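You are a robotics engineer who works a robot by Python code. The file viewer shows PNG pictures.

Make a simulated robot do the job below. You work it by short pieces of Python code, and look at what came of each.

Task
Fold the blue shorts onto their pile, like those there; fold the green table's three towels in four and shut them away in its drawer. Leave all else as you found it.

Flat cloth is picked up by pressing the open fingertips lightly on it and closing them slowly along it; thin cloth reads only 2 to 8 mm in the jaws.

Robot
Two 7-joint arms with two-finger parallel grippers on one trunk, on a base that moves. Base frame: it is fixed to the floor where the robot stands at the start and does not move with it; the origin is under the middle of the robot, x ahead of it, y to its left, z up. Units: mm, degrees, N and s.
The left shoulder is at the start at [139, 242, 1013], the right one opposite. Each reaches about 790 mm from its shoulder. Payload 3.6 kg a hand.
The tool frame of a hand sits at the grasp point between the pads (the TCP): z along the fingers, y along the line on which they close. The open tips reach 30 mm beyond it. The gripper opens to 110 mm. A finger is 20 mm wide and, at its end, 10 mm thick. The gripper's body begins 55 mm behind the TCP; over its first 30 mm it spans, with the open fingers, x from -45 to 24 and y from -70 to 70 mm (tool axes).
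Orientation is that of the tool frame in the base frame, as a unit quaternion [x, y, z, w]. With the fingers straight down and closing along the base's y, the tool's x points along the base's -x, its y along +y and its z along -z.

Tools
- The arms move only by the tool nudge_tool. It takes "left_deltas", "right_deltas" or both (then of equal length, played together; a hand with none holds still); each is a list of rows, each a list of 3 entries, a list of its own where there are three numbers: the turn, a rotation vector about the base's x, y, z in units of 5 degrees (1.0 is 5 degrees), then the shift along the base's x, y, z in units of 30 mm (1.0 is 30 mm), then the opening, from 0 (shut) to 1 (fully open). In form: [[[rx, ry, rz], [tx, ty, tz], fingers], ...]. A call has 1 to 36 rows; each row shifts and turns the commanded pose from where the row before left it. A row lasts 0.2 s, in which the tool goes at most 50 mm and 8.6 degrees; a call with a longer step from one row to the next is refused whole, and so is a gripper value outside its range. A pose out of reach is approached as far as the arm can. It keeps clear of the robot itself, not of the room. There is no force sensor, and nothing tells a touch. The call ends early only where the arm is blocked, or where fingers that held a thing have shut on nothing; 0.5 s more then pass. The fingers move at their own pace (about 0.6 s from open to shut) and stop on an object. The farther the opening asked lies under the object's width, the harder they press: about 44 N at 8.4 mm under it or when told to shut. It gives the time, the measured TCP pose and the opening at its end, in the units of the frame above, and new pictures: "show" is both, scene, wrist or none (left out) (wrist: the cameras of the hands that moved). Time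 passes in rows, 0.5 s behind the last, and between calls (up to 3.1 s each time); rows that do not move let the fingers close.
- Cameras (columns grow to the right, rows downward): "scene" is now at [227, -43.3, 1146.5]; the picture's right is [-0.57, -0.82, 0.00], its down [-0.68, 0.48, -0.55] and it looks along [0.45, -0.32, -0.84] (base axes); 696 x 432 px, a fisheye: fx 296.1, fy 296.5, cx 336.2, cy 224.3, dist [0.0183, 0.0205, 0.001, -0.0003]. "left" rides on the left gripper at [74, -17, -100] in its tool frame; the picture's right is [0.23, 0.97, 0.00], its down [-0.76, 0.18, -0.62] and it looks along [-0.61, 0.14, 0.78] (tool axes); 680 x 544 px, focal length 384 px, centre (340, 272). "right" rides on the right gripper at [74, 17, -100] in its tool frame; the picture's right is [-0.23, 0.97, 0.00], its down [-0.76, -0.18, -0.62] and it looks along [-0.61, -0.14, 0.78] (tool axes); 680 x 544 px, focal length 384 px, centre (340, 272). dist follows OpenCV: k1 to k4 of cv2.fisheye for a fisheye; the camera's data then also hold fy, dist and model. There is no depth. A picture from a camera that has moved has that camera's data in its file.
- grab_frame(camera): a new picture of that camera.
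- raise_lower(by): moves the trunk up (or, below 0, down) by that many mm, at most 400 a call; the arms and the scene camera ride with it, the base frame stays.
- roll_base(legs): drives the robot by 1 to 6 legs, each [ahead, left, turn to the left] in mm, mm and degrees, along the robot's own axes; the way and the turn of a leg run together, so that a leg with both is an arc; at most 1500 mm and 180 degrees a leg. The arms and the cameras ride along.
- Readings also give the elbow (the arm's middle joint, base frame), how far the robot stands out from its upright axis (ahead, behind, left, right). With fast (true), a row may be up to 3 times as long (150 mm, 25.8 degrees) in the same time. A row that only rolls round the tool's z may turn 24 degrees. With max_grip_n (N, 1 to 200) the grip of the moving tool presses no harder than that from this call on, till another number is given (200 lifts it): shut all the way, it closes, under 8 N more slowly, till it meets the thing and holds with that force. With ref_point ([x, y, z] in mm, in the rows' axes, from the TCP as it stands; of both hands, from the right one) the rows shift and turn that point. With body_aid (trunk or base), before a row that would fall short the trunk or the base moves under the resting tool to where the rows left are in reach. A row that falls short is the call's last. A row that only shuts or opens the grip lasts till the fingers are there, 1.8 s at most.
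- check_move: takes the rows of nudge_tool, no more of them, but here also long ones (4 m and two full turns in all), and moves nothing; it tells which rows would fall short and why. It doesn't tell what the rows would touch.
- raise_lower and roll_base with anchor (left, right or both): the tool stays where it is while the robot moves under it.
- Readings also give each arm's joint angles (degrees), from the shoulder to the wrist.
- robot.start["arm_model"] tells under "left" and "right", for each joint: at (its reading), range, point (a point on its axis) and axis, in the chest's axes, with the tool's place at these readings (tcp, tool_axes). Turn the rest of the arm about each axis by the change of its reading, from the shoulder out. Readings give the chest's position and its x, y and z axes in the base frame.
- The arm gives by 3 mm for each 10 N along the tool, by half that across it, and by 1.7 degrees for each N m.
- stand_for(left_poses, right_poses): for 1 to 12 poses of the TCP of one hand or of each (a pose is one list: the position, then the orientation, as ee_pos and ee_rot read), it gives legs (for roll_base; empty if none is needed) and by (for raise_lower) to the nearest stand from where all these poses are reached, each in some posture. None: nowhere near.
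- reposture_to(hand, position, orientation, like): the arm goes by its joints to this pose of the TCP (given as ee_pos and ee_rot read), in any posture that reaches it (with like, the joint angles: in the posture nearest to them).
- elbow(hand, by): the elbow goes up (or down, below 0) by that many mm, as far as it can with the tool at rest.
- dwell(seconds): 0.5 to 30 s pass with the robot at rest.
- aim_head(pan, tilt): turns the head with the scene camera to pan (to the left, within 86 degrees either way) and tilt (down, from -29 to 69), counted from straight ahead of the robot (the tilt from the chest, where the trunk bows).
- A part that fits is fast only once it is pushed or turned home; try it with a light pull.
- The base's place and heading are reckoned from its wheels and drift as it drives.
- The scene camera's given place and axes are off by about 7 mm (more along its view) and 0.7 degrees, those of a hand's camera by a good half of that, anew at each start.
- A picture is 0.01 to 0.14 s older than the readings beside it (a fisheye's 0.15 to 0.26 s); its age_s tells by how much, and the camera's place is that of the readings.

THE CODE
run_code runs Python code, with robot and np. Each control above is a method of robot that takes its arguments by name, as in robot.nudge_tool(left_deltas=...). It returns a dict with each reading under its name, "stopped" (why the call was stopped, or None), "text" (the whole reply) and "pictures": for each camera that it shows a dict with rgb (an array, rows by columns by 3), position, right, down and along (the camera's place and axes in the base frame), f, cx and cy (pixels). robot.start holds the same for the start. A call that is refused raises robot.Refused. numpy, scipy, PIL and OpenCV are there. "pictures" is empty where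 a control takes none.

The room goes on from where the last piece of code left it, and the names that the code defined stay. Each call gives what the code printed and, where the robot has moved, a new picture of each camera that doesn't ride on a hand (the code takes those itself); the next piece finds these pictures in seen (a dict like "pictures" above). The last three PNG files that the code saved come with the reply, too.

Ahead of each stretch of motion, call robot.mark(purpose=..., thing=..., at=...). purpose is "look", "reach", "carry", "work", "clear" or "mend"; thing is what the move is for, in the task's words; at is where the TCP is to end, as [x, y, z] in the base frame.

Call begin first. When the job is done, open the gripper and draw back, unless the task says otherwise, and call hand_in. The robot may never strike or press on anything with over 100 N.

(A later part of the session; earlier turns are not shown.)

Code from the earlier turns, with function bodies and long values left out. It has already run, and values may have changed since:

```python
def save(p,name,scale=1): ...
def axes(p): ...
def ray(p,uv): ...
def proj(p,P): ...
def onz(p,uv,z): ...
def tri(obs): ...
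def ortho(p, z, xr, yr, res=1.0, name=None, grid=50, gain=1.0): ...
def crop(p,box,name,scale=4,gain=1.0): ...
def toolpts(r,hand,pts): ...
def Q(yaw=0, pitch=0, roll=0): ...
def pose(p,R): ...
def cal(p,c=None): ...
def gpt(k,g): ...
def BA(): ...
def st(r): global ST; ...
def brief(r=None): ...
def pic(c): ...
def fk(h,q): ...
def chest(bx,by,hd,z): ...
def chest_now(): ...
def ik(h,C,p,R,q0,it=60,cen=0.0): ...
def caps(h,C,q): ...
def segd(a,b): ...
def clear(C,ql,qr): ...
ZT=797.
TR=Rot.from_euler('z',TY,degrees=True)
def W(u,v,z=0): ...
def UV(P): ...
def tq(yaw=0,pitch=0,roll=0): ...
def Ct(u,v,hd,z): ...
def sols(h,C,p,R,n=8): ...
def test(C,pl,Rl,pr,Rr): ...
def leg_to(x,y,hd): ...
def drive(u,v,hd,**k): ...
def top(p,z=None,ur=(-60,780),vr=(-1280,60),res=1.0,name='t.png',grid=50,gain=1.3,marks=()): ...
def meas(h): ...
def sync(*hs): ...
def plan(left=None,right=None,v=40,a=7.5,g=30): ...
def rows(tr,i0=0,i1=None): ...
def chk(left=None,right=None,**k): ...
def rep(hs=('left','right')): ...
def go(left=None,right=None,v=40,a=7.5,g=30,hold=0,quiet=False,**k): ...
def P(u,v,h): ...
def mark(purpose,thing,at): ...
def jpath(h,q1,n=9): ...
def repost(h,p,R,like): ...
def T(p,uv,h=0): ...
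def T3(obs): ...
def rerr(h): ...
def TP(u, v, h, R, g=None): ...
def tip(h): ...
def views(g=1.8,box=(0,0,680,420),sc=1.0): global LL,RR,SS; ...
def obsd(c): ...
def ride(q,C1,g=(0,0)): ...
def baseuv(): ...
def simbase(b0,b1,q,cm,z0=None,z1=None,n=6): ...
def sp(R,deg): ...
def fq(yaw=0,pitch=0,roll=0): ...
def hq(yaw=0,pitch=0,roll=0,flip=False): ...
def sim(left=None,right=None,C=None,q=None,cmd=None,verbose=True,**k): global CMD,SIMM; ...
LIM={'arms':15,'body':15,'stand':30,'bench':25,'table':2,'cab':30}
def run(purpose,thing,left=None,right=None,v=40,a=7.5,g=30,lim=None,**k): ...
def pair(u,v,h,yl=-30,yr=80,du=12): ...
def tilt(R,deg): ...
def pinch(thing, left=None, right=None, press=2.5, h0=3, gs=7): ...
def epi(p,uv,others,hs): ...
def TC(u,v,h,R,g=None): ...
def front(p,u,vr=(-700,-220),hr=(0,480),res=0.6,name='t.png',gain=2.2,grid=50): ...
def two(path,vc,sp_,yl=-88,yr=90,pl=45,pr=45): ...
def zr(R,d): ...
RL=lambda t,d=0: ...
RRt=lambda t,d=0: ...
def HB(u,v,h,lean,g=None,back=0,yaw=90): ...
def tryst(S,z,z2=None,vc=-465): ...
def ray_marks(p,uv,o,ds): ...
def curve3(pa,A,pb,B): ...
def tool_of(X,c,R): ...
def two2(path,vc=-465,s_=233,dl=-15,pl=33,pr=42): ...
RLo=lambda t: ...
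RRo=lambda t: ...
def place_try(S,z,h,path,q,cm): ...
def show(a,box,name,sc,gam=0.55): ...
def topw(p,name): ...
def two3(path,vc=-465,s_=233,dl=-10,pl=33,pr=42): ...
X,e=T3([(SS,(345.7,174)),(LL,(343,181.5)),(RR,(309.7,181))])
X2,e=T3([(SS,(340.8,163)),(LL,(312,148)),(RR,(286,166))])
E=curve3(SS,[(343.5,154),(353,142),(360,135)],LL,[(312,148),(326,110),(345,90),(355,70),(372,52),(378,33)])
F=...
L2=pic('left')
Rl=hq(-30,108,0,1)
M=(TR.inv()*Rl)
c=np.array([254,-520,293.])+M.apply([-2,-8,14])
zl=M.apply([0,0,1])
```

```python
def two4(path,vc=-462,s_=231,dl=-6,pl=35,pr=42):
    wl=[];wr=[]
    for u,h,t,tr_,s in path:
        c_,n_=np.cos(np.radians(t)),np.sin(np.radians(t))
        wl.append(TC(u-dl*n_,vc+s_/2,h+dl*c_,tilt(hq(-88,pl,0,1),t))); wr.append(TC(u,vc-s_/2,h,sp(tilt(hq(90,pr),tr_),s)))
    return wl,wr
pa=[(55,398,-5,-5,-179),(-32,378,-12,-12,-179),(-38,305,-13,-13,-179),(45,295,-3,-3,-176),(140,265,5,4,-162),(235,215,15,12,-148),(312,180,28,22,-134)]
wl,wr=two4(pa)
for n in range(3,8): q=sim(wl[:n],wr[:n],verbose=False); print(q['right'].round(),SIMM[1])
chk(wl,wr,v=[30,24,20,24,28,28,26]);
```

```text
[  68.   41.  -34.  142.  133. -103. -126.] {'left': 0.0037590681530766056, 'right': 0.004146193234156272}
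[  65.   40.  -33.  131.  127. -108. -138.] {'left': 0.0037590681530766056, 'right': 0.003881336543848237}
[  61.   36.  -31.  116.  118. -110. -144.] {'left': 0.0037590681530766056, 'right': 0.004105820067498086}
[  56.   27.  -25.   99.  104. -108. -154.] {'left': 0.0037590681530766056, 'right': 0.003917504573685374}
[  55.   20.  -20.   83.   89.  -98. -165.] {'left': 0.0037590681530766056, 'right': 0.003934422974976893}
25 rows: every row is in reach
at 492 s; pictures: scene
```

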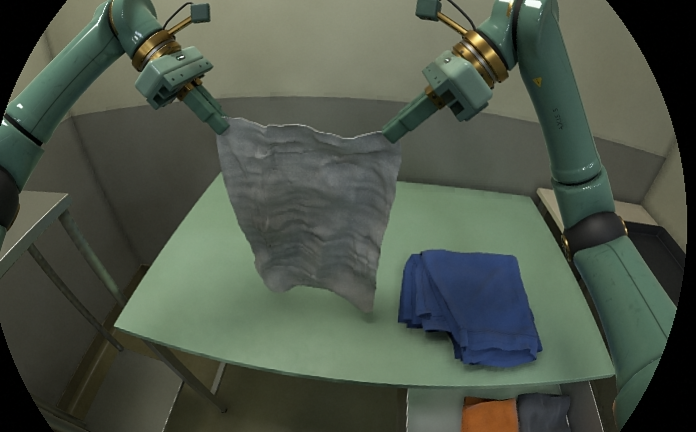

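```python
import inspect
print(pa)
views()
```

```text
[(55, 398, -5, -5, -179), (-32, 378, -12, -12, -179), (-38, 305, -13, -13, -179), (45, 295, -3, -3, -176), (140, 265, 5, 4, -162), (235, 215, 15, 12, -148), (312, 180, 28, 22, -134)]
at 492 s; pictures: w.png, s.png
```

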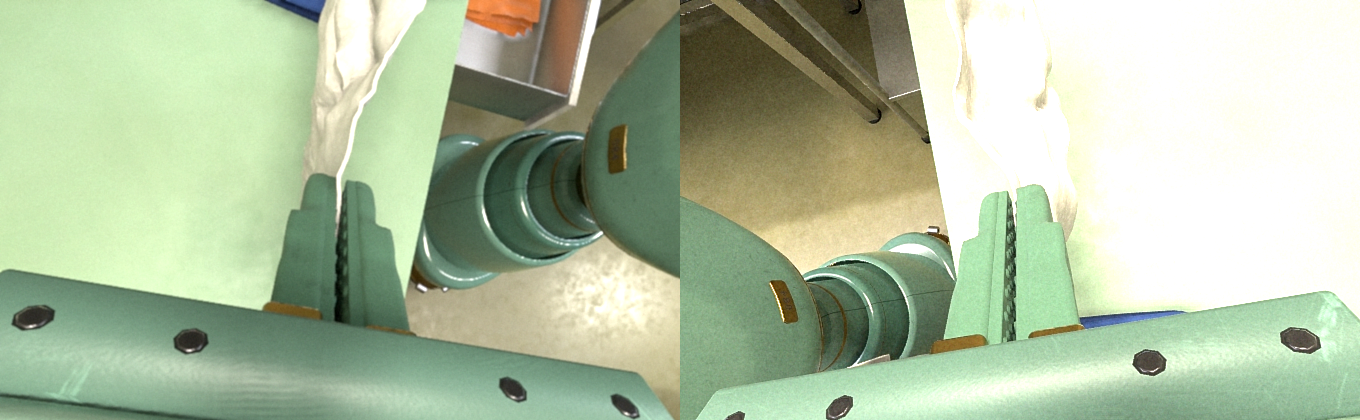

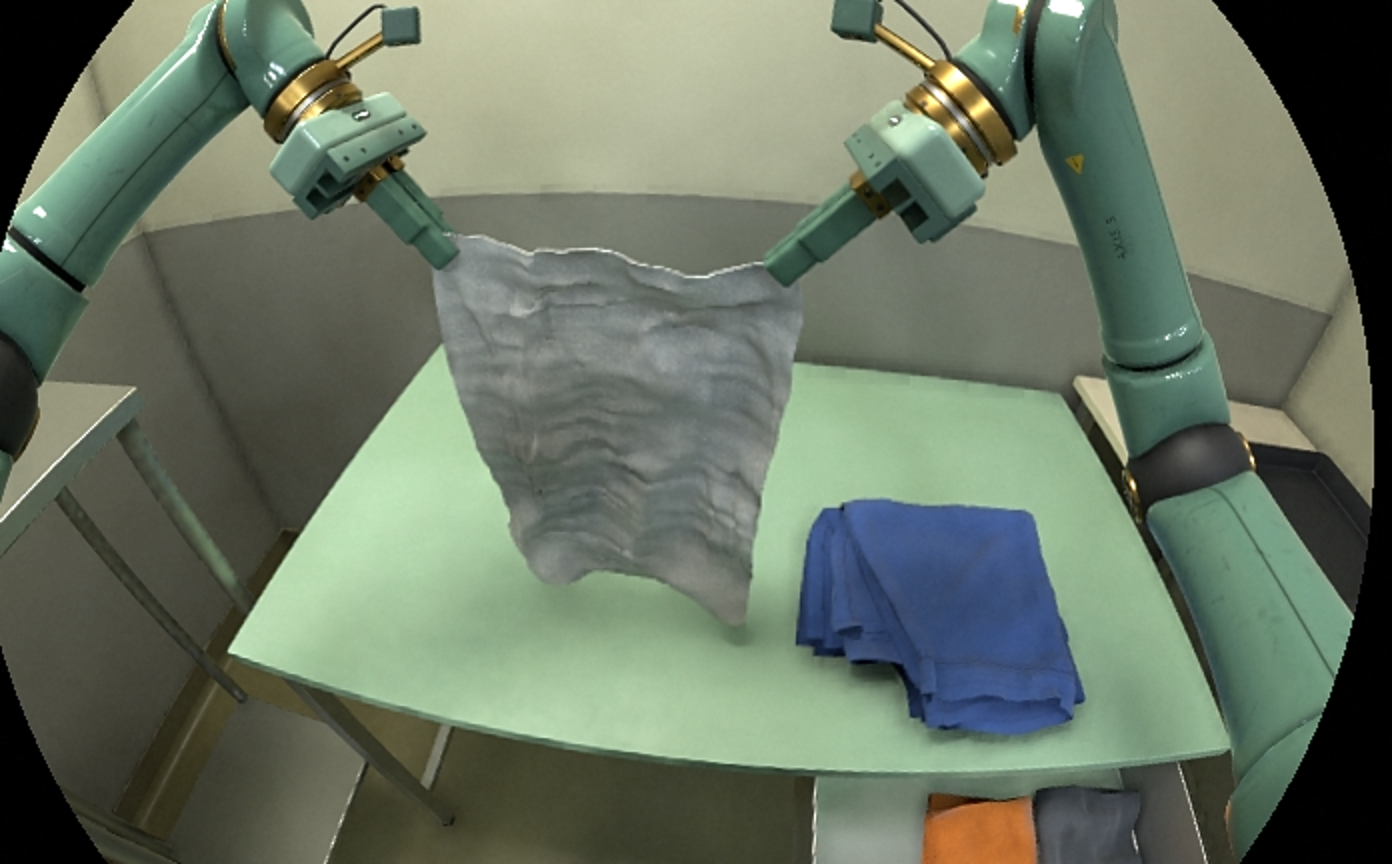

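```python
print([UV(w[0]).round() for w in wl]); print([UV(w[0]).round() for w in wr])
run('work','white towel',wl,wr,v=[30,24,20,24,28,28,26])
views(); top(SS,ZT+8,(-20,420),(-700,-230),0.5)
print(tip('left'),tip('right'))
```

```text
[array([  56., -330., 1213.]), array([ -29., -330., 1193.]), array([ -34., -330., 1120.]), array([  45., -330., 1110.]), array([ 138., -330., 1080.]), array([ 230., -330., 1029.]), array([ 303., -330.,  993.])]
[array([  57., -597., 1217.]), array([ -27., -597., 1196.]), array([ -33., -597., 1123.]), array([  46., -597., 1114.]), array([ 138., -597., 1084.]), array([ 230., -597., 1033.]), array([ 304., -597.,  997.])]
sim 25 err {'left': 0.0, 'right': 0.0} {'body': (72, 11), 'stand': (57, 11)}
   left [88, 21, -75, 47, -91, 70, -113] elb [ -61. -187. 1131.]
   right [55, 20, -20, 83, 89, -98, -165] elb [  24. -849.  999.]
25 rows: every row is in reach
25 rows, chest [161.5, -43.6, 1184.2]
left uvh [ 301.9 -328.8  196.9] err [-1.1  0.7  1.1] 0.3 gap 1.9 q [84, 20, -66, 48, -101, 74, -113]
right uvh [ 301.7 -596.6  202. ] err [-2.1  0.7  1.7] 0.2 gap 1.8 q [54, 17, -16, 84, 87, -103, -164]
[ 313.8 -345.6  170.9] [ 309.9 -576.8  175.1]
at 498 s; pictures: scene, w.png, s.png, t.png
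```

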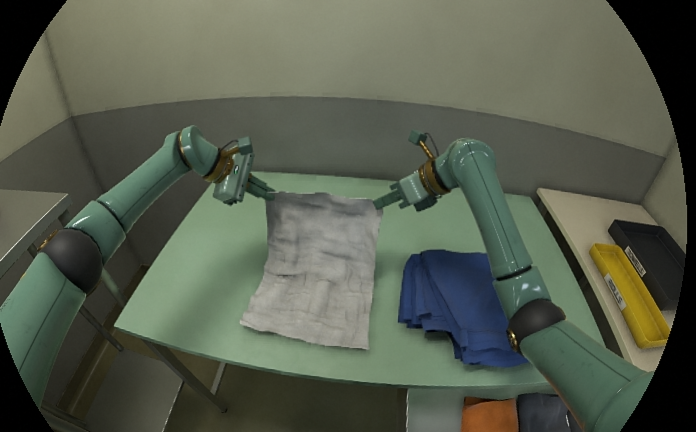

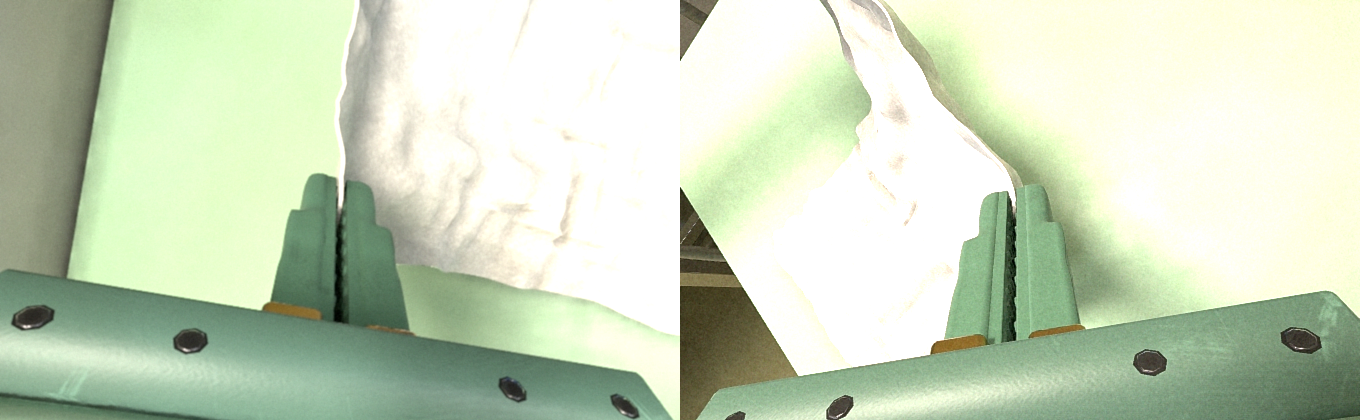

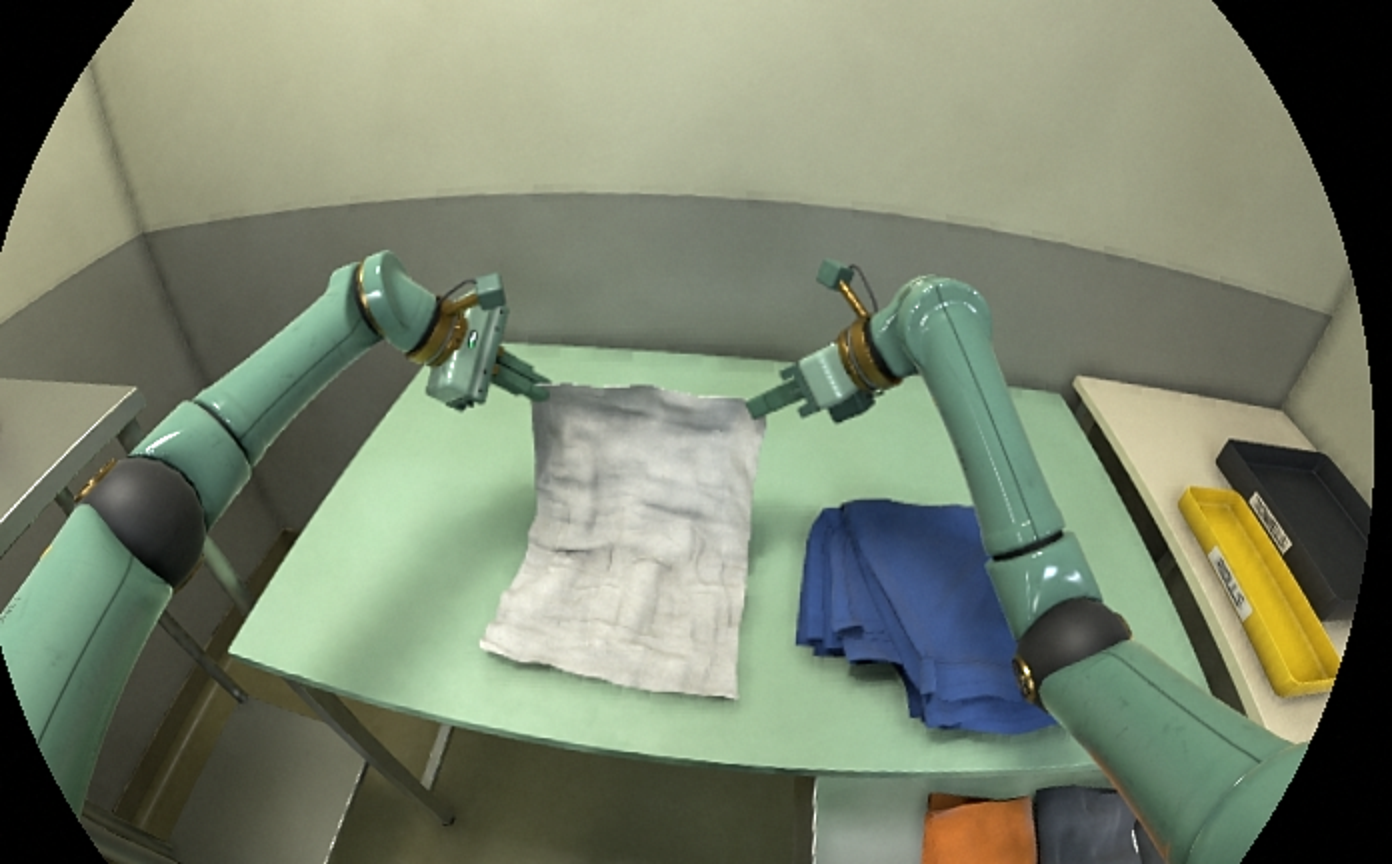

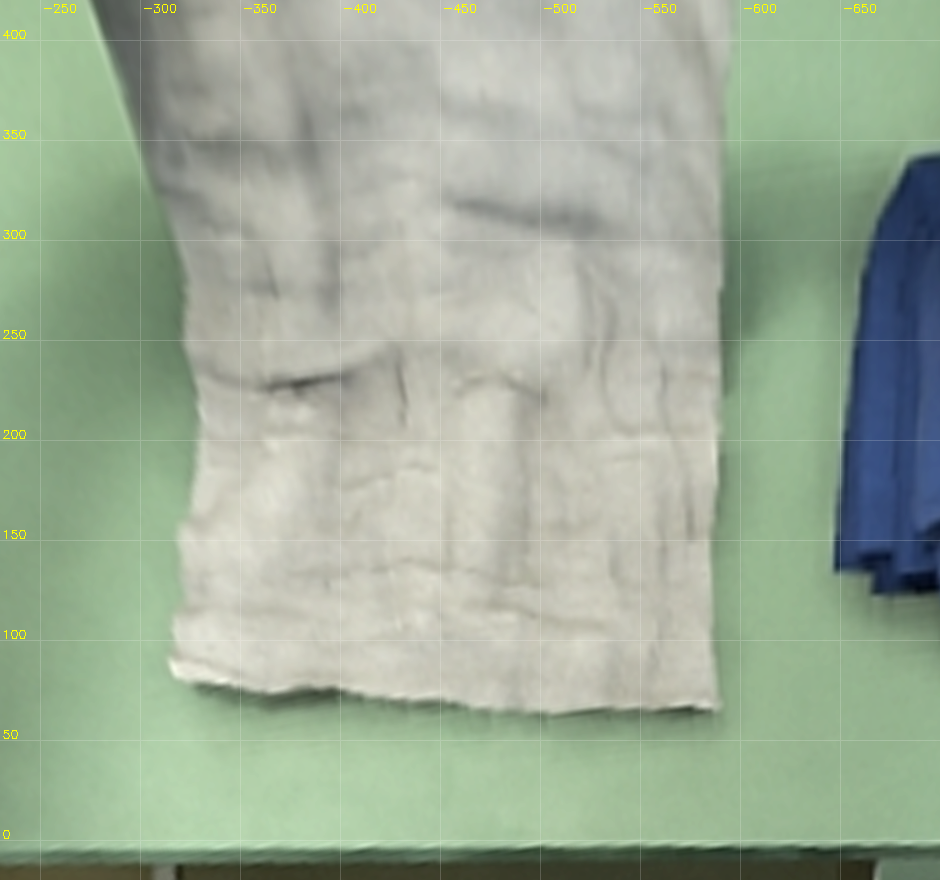

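```python
def lowest(w):
    p,R=w[0],w[1]
    pts=np.array([[x,y,z] for x in(-45,24) for y in(-70,70) for z in(-55,-85,-110)]+[[74,17,-100]])
    q=p+R.apply(pts); i=q[:,2].argmin(); return (UV(q[i])-[0,0,ZT]).round()
def axes(R):
    return [ (TR.inv().apply(R.apply(e))).round(2) for e in np.eye(3)]
print(axes(RLo(40)), lowest(TC(98,-338,30,RLo(40))))
for t in (30,35,40):
  for s in (-134,-145,-160):
    wl=[TC(262,-346,155,RLo(31)),TC(187,-343,112,RLo(35)),TC(128,-340,60,RLo(39)),TC(99,-338,30,RLo(40))]
    wr=[TC(252,-578,162,sp(RRo(25),-134)),TC(170,-577,118,sp(RRo(t-5),(-134*2+s)/3)),TC(107,-575,62,sp(RRo(t-1),(-134+2*s)/3)),TC(77,-573,30,sp(RRo(t),s))]
    print(t,s,axes(wr[-1][1]),lowest(wr[-1])); sim(wl,wr,v=24)
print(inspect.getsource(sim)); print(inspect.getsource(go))
```

```text
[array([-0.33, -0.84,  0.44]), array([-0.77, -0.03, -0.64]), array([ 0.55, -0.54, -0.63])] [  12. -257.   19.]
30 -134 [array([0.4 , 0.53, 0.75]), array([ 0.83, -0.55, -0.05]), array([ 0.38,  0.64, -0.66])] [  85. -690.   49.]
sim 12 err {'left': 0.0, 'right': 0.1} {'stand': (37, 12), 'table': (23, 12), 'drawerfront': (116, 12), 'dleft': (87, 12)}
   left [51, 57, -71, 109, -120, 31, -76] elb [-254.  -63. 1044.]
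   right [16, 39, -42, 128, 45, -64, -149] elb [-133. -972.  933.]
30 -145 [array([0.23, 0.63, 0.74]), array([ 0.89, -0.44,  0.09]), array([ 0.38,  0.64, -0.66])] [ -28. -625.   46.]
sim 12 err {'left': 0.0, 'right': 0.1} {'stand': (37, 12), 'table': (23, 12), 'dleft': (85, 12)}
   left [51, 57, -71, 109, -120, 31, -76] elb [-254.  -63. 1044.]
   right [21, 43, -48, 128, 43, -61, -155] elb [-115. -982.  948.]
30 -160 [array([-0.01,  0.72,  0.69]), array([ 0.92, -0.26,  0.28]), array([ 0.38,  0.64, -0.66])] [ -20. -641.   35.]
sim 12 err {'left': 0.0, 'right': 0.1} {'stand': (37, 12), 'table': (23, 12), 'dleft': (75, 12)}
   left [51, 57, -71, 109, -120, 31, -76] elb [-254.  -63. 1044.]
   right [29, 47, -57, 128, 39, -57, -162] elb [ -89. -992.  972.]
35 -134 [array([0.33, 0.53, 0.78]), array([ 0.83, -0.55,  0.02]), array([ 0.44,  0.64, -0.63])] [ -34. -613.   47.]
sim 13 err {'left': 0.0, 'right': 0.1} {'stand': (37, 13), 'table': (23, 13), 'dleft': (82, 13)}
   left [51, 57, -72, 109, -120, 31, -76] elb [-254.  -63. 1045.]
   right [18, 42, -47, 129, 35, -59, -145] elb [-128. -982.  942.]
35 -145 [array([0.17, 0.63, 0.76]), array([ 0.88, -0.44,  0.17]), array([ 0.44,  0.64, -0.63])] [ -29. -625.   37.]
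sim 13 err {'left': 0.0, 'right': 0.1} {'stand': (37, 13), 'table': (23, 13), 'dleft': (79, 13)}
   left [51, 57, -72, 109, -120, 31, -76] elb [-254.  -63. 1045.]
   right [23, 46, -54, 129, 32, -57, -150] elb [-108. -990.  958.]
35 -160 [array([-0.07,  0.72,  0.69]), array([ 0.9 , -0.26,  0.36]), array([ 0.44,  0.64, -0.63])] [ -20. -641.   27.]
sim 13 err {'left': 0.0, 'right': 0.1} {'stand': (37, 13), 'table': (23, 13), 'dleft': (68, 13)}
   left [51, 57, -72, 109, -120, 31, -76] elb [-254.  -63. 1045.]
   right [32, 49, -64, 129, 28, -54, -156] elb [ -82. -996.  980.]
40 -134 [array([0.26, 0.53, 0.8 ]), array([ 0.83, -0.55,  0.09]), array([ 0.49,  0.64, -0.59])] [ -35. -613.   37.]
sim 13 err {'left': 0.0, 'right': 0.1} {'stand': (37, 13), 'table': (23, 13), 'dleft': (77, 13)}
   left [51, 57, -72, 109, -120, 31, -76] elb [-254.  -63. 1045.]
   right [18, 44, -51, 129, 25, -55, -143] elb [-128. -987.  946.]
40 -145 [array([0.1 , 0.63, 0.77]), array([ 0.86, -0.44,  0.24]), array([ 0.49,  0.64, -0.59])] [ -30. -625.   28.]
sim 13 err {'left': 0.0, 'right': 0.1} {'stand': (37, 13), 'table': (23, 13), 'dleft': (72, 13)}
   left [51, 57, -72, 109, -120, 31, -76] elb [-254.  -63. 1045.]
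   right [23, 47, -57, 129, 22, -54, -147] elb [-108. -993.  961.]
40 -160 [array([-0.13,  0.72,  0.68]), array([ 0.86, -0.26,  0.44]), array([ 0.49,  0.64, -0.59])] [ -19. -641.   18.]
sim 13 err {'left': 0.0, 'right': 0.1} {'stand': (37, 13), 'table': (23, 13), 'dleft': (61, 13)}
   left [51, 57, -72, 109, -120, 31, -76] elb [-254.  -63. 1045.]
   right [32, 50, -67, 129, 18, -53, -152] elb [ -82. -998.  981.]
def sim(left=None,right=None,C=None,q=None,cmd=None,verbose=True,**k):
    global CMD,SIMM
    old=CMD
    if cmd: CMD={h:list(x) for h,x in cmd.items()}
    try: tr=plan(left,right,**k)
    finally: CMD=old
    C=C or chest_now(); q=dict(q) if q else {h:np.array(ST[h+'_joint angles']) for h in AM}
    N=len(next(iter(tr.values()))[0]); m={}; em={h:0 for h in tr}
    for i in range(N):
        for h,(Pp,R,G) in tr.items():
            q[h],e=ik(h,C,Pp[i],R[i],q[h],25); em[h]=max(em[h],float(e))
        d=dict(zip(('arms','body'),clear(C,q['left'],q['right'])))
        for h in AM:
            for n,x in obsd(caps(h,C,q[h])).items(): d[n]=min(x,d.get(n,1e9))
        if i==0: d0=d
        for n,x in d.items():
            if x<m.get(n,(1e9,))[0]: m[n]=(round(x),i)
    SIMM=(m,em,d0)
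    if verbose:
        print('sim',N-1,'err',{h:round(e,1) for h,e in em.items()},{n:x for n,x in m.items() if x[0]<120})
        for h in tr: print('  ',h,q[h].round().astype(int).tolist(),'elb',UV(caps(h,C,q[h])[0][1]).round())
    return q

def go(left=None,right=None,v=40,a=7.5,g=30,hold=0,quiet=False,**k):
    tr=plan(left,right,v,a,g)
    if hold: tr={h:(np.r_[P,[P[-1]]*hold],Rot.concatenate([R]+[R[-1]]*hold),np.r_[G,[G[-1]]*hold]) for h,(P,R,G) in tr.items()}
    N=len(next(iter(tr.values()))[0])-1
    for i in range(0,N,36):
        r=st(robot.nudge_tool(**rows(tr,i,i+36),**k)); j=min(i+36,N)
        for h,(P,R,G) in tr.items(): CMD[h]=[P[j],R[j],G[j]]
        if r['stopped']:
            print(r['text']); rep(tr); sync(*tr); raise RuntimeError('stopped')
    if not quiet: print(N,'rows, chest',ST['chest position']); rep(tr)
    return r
at 498 s; pictures: none, as the robot has not moved
```

```python
wl=[TC(262,-346,155,RLo(31)),TC(187,-343,112,RLo(35)),TC(128,-340,60,RLo(39)),TC(101,-339,30,RLo(40))]
wr=[TC(252,-578,162,sp(RRo(26),-134)),TC(170,-577,118,sp(RRo(32),-141)),TC(107,-575,62,sp(RRo(37),-152)),TC(79,-573,30,sp(RRo(38),-160))]
run('work','white towel',wl,wr,v=[24,24,20,14])
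views(1.2); top(SS,ZT+10,(-20,420),(-700,-230),0.5)
print(tip('left'),tip('right'))
```

```text
sim 15 err {'left': 0.0, 'right': 0.1} {'stand': (38, 15), 'table': (23, 15), 'dleft': (64, 15)}
   left [52, 57, -72, 109, -120, 31, -75] elb [-251.  -64. 1045.]
   right [37, 51, -72, 129, 20, -53, -149] elb [ -68. -998.  993.]
15 rows: every row is in reach
15 rows, chest [161.4, -43.7, 1184.3]
left uvh [  83.3 -322.1   49.9] err [-1.4  0.9  1.3] 0.4 gap 1.9 q [45, 56, -64, 110, -121, 35, -79]
right uvh [  62.7 -591.5   49.5] err [-2.4  0.4  1.7] 0.6 gap 1.8 q [16, 42, -46, 129, 31, -57, -173]
Traceback (most recent call last):
  File "code189", line 4, in <module>
    views(1.2); top(SS,ZT+10,(-20,420),(-700,-230),0.5)
                ~~~^^^^^^^^^^^^^^^^^^^^^^^^^^^^^^^^^^^^
  File "code13", line 2, in top
    z=ZT if z is None else z; p=cal(p)
                                ~~~^^^
  File "code6", line 16, in cal
    R=axes(p); q=dict(p); q['position']=np.array(p['position'])+R@c[:3]
  File "code188", line 6, in axes
    return [ (TR.inv().apply(R.apply(e))).round(2) for e in np.eye(3)]
                             ^^^^^^^
AttributeError: 'dict' object has no attribute 'apply'
at 501 s; pictures: scene, w.png, s.png
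```

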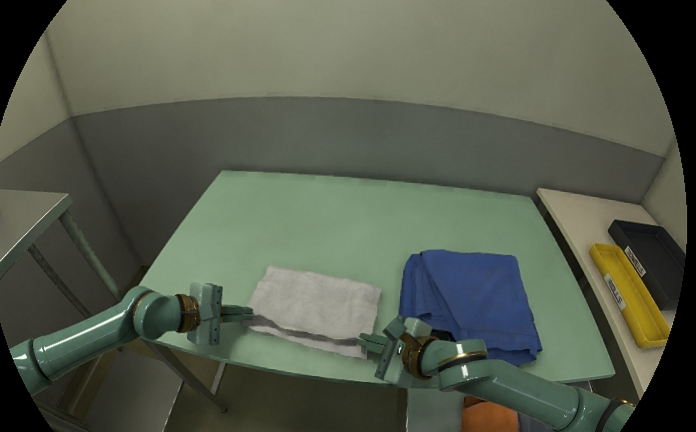

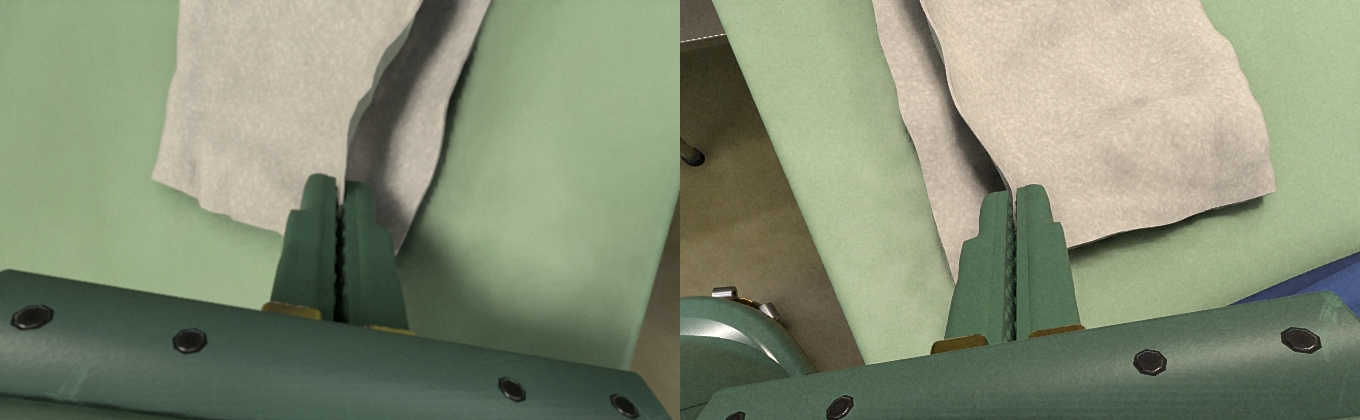

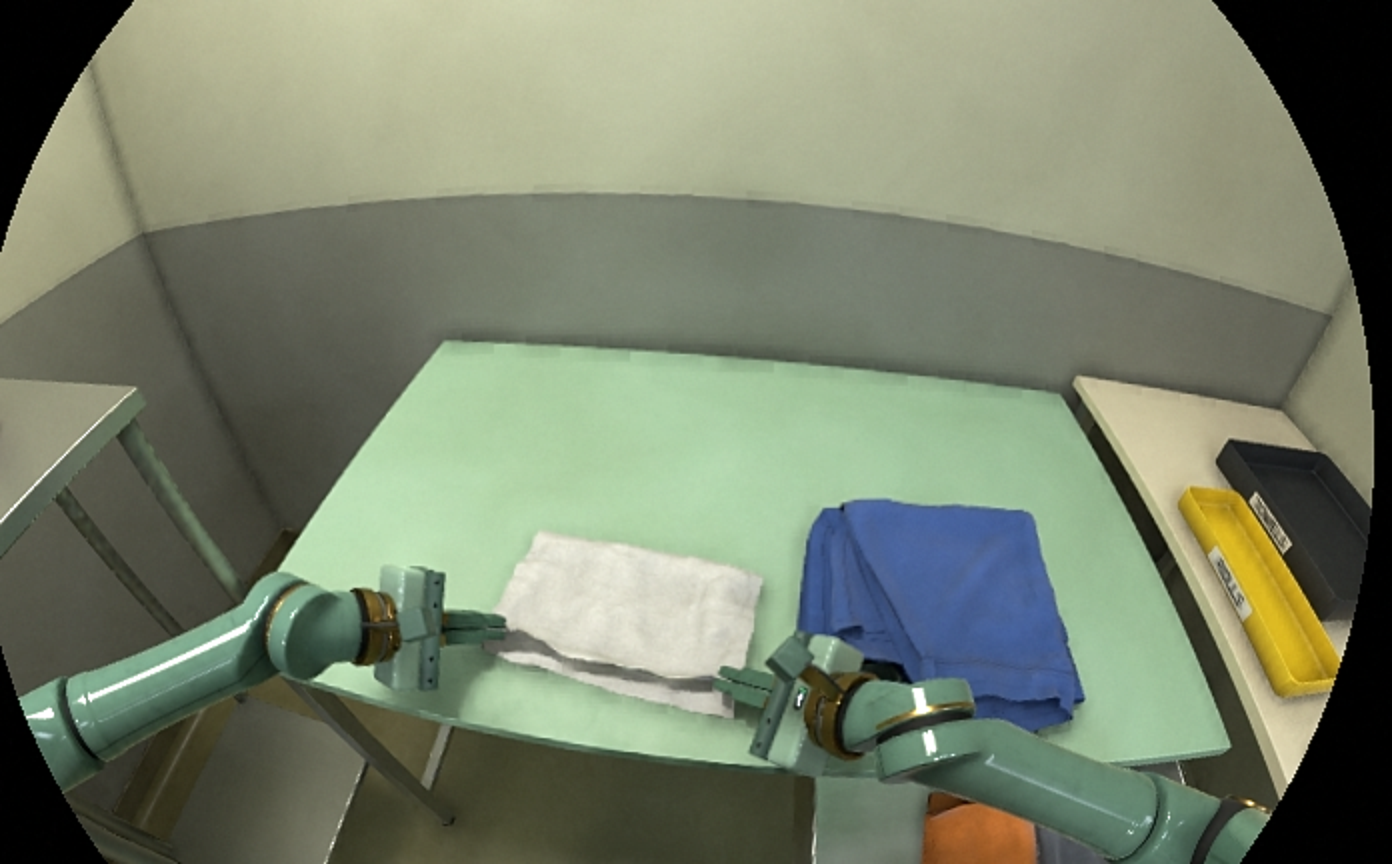

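```python
import linecache
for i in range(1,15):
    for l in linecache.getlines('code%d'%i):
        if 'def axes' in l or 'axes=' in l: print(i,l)
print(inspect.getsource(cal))
tax=axes
def axes(p): return np.array([p['right'],p['down'],p['along']],float).T
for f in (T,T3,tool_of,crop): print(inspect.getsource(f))
```

```text
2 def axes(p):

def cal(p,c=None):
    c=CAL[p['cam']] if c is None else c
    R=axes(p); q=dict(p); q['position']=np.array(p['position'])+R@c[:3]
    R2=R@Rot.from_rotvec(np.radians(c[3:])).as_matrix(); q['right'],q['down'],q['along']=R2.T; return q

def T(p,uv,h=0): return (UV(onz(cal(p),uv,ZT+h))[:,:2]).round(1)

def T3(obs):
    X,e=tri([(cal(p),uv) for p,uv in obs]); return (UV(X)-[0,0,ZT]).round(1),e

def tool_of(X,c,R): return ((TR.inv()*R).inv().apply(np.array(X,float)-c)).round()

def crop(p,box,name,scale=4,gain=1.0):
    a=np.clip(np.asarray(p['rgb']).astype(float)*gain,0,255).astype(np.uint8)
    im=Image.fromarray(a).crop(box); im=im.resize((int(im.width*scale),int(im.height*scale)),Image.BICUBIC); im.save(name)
at 501 s; pictures: none, as the robot has not moved
```

```python
ls=linecache.getlines('code2'); i=[k for k,l in enumerate(ls) if 'def axes' in l][0]; j=i+1
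while ls[j].startswith(' '): j+=1
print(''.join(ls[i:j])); exec(''.join(ls[i:j]),globals())
top(SS,ZT+10,(-20,420),(-700,-230),0.5); print(tip('left'),tip('right'))
print(T(LL,[(400,255),(152,180),(490,2)],8),T(RR,[(272,285),(595,190),(193,2)],8))
crop(SS,(220,255,400,375),'s.png',7,1.2)
```

```text
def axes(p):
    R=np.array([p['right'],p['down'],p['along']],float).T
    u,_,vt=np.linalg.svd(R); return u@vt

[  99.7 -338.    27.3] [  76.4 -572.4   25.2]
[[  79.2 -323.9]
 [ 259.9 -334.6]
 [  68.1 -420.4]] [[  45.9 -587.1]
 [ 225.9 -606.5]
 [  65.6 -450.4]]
at 501 s; pictures: t.png, s.png
```

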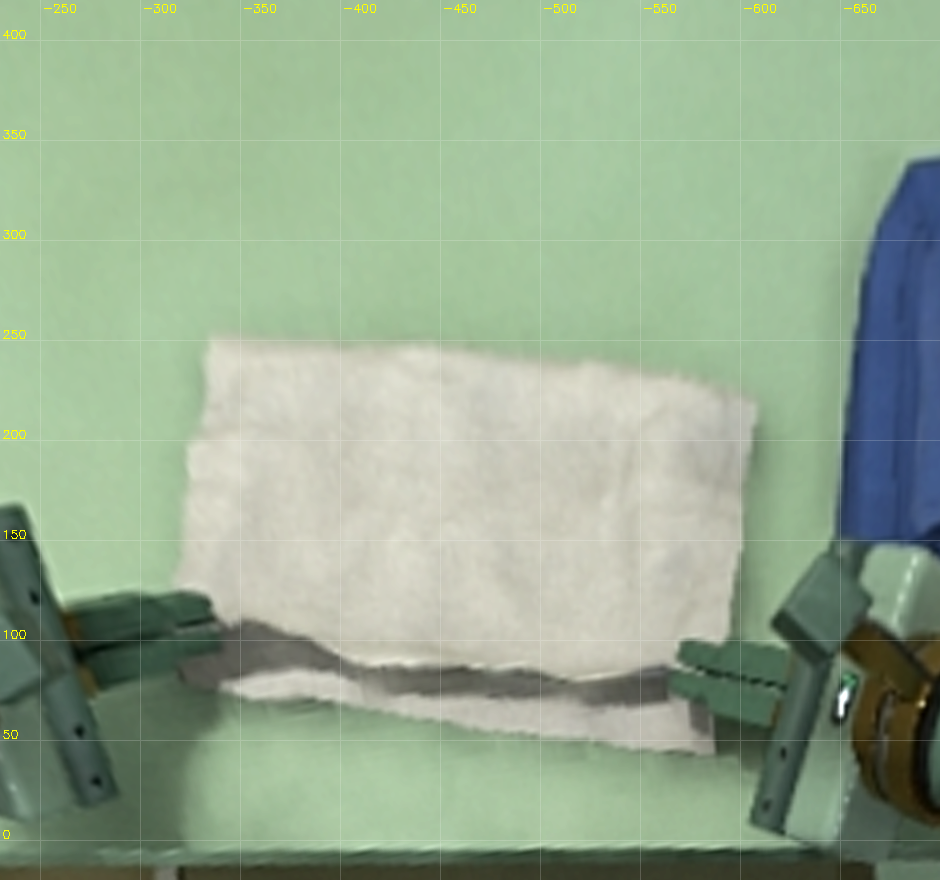

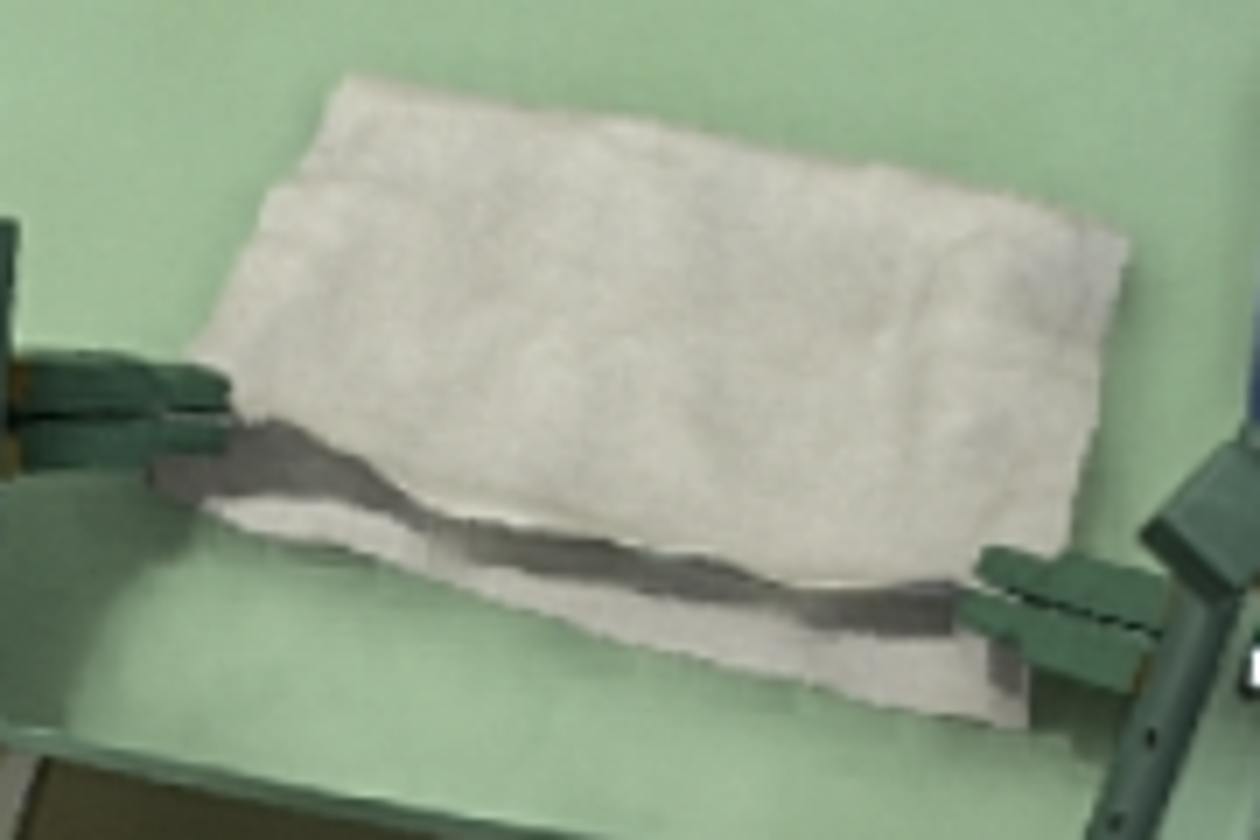

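```python
Rr=sp(RRo(38),-157)
wl=[TC(97,-339,29,RLo(40)),(None,None,20),TC(70,-309,42,RLo(40)),TC(72,-298,85,RLo(36))]
wr=[TC(69,-573,29,Rr),(None,None,20),TC(44,-598,50,sp(RRo(38),-150)),TC(50,-592,105,sp(RRo(30),-130))]
run('clear','white towel',wl,wr,v=[8,8,14,24],g=14)
views(1.2); top(SS,ZT+10,(-20,420),(-700,-230),0.5)
```

```text
sim 10 err {'left': 0.0, 'right': 1.8} {'stand': (14, 10), 'table': (22, 3), 'dleft': (64, 0)}
   left [51, 67, -64, 117, -108, 41, -84] elb [-288.  -40. 1082.]
   right [47, 58, -70, 143, 43, -64, -114] elb [  -50. -1022.  1040.]
Traceback (most recent call last):
  File "code192", line 4, in <module>
    run('clear','white towel',wl,wr,v=[8,8,14,24],g=14)
    ~~~^^^^^^^^^^^^^^^^^^^^^^^^^^^^^^^^^^^^^^^^^^^^^^^^
  File "code44", line 27, in run
    if bad: raise RuntimeError('not moved, too close: %s'%bad)
            ^^^^^^^^^^^^^^^^^^^^^^^^^^^^^^^^^^^^^^^^^^^^^^^^^^
RuntimeError: not moved, too close: ['stand']
at 501 s; pictures: none, as the robot has not moved
```

```python
wl=[TC(97,-339,29,RLo(40)),(None,None,20),TC(77,-312,46,RLo(39)),TC(100,-310,100,RLo(34)),TC(125,-305,160,RLo(28))]
wr=[TC(69,-573,29,Rr),(None,None,20),TC(48,-598,50,sp(RRo(37),-150)),TC(75,-590,105,sp(RRo(26),-125)),TC(110,-560,140,hq(25,12,18))]
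sim(wl,wr,v=[8,8,14,24,30],g=14); print(chk(wl,wr,v=[8,8,14,24,30],g=14)['text']); print(LIM, UV(ST['left_elbow']) if 'left_elbow' in ST else ST.keys())
print(tax(sp(RRo(26),-125)),tax(hq(25,12,18)),tax(hq(-6,0,0)))
```

```text
sim 31 err {'left': 0.0, 'right': 75.1} {'stand': (22, 8), 'table': (22, 2), 'dleft': (64, 0)}
   left [73, 59, -69, 108, -103, 61, -85] elb [-221.  -50. 1111.]
   right [119, 34, -122, 116, -101, 51, -125] elb [  60. -900. 1261.]
31 rows: right hand would fall short: row 20, 21, 22, 23, 24, 25, 26, 27, 28, 29, 30, 31 (row 20: joint 3, 7 at its end (1 is at the shoulder); short by 2.0 mm and 3.0 degrees; another posture of the arm reaches the last pose; with body_aid the robot looks for a place from which the rows are in reach)
right hand would fall short: row 20, 21, 22, 23, 24, 25, 26, 27, 28, 29, 30, 31 (row 20: joint 3, 7 at its end (1 is at the shoulder); short by 2.0 mm and 3.0 degrees; another posture of the arm reaches the last pose; with body_aid the robot looks for a place from which the rows are in reach)
{'arms': 15, 'body': 15, 'stand': 30, 'bench': 25, 'table': 2, 'cab': 30, 'trays': 12, 'drawerfront': 0, 'dleft': 6, 'dright': 6, 'dfloor': 0} [-261.7405955   -69.23200608 1029.8       ]
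[array([0.57, 0.44, 0.69]), array([ 0.75, -0.63, -0.22]), array([ 0.34,  0.64, -0.69])] [array([-0.91, -0.36, -0.2 ]), array([-0.4 ,  0.86,  0.31]), array([ 0.06,  0.36, -0.93])] [array([-0.99,  0.1 ,  0.  ]), array([0.1 , 0.99, 0.  ]), array([ 0.,  0., -1.])]
at 501 s; pictures: scene
```

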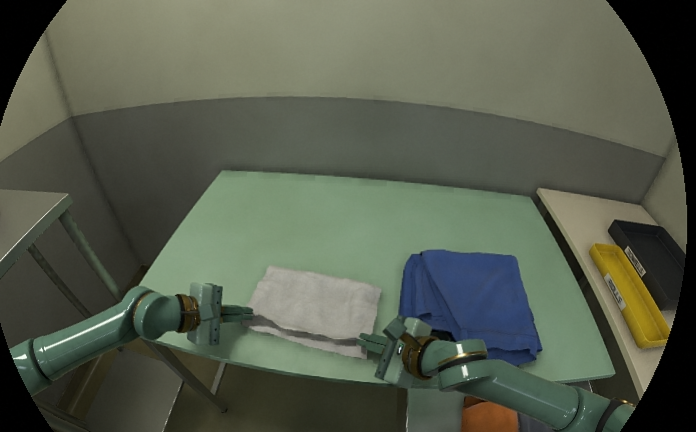

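```python
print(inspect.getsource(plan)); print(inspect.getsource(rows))
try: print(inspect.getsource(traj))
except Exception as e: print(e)
wl=[TC(97,-339,29,RLo(40)),(None,None,20),TC(79,-314,45,RLo(39)),TC(104,-314,100,RLo(34)),TC(130,-305,160,RLo(28))]
wr=[TC(69,-573,29,Rr),(None,None,20),TC(48,-598,50,sp(RRo(37),-150)),TC(75,-590,100,sp(RRo(26),-130)),TC(130,-560,120,sp(hq(90),-75))]
q=sim(wl,wr,v=[8,8,14,24,30],g=14); print(chk(wl,wr,v=[8,8,14,24,30],g=14)['text'])
```

```text
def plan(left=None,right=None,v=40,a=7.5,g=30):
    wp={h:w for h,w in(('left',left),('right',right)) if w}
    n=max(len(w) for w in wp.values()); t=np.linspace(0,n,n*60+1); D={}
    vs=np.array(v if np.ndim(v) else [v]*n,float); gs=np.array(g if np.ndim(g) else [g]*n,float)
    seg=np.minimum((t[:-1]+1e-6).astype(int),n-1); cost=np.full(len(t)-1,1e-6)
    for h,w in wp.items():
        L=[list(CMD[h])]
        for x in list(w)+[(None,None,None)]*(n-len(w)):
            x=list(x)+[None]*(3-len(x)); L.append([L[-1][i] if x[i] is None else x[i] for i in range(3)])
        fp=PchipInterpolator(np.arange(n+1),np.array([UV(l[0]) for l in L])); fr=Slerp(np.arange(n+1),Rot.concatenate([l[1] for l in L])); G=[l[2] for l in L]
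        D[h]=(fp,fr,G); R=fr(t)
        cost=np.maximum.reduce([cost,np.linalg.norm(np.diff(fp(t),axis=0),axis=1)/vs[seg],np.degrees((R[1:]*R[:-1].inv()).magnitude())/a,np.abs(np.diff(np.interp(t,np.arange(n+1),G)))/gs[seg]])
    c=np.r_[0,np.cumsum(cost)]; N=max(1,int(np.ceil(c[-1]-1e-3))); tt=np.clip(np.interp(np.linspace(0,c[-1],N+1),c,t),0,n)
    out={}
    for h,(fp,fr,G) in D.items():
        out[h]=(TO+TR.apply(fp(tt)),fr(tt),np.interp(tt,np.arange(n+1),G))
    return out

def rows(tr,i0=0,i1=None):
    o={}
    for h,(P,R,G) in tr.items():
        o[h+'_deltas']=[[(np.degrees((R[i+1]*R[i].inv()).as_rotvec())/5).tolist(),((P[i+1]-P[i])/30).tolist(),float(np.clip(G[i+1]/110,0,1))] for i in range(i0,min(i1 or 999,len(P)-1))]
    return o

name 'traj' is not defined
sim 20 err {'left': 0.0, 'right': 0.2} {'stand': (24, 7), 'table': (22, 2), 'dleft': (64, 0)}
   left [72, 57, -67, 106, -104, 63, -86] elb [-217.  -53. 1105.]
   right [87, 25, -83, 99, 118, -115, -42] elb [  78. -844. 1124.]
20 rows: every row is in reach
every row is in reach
at 501 s; pictures: scene
```

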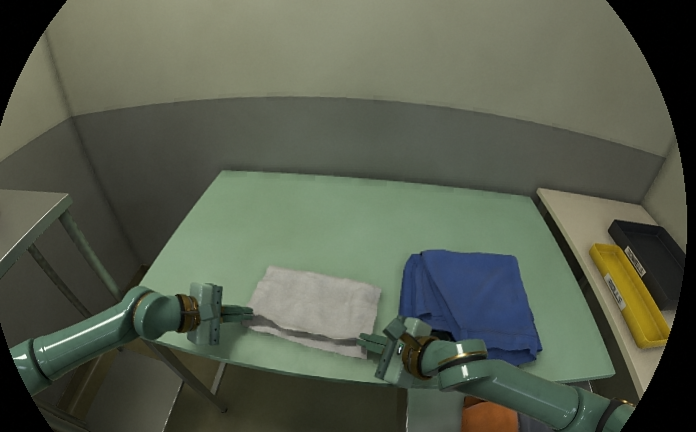

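```python
wr[-1]=TC(120,-570,125,sp(hq(90,10),-75))
run('clear','white towel',wl,wr,v=[8,8,14,24,30],g=14,a=8.2,lim={'stand':20})
views(1.2); top(SS,ZT+10,(-20,420),(-700,-230),0.5)
```

```text
sim 19 err {'left': 0.0, 'right': 0.2} {'stand': (24, 8), 'table': (22, 2), 'dleft': (64, 0)}
   left [71, 57, -67, 106, -104, 63, -86] elb [-217.  -53. 1105.]
   right [81, 33, -76, 108, 112, -107, -46] elb [  64. -890. 1104.]
19 rows: every row is in reach
19 rows, chest [161.4, -43.9, 1184.7]
left uvh [ 116.9 -288.3  184. ] err [-1.   0.6  2.4] 0.3 gap 19.8 q [67, 57, -61, 107, -107, 66, -86]
right uvh [ 117.8 -574.5  156.5] err [-2.2  0.6  2.4] 0.2 gap 19.8 q [69, 29, -61, 108, 113, -124, -40]
at 506 s; pictures: scene, w.png, s.png, t.png
```

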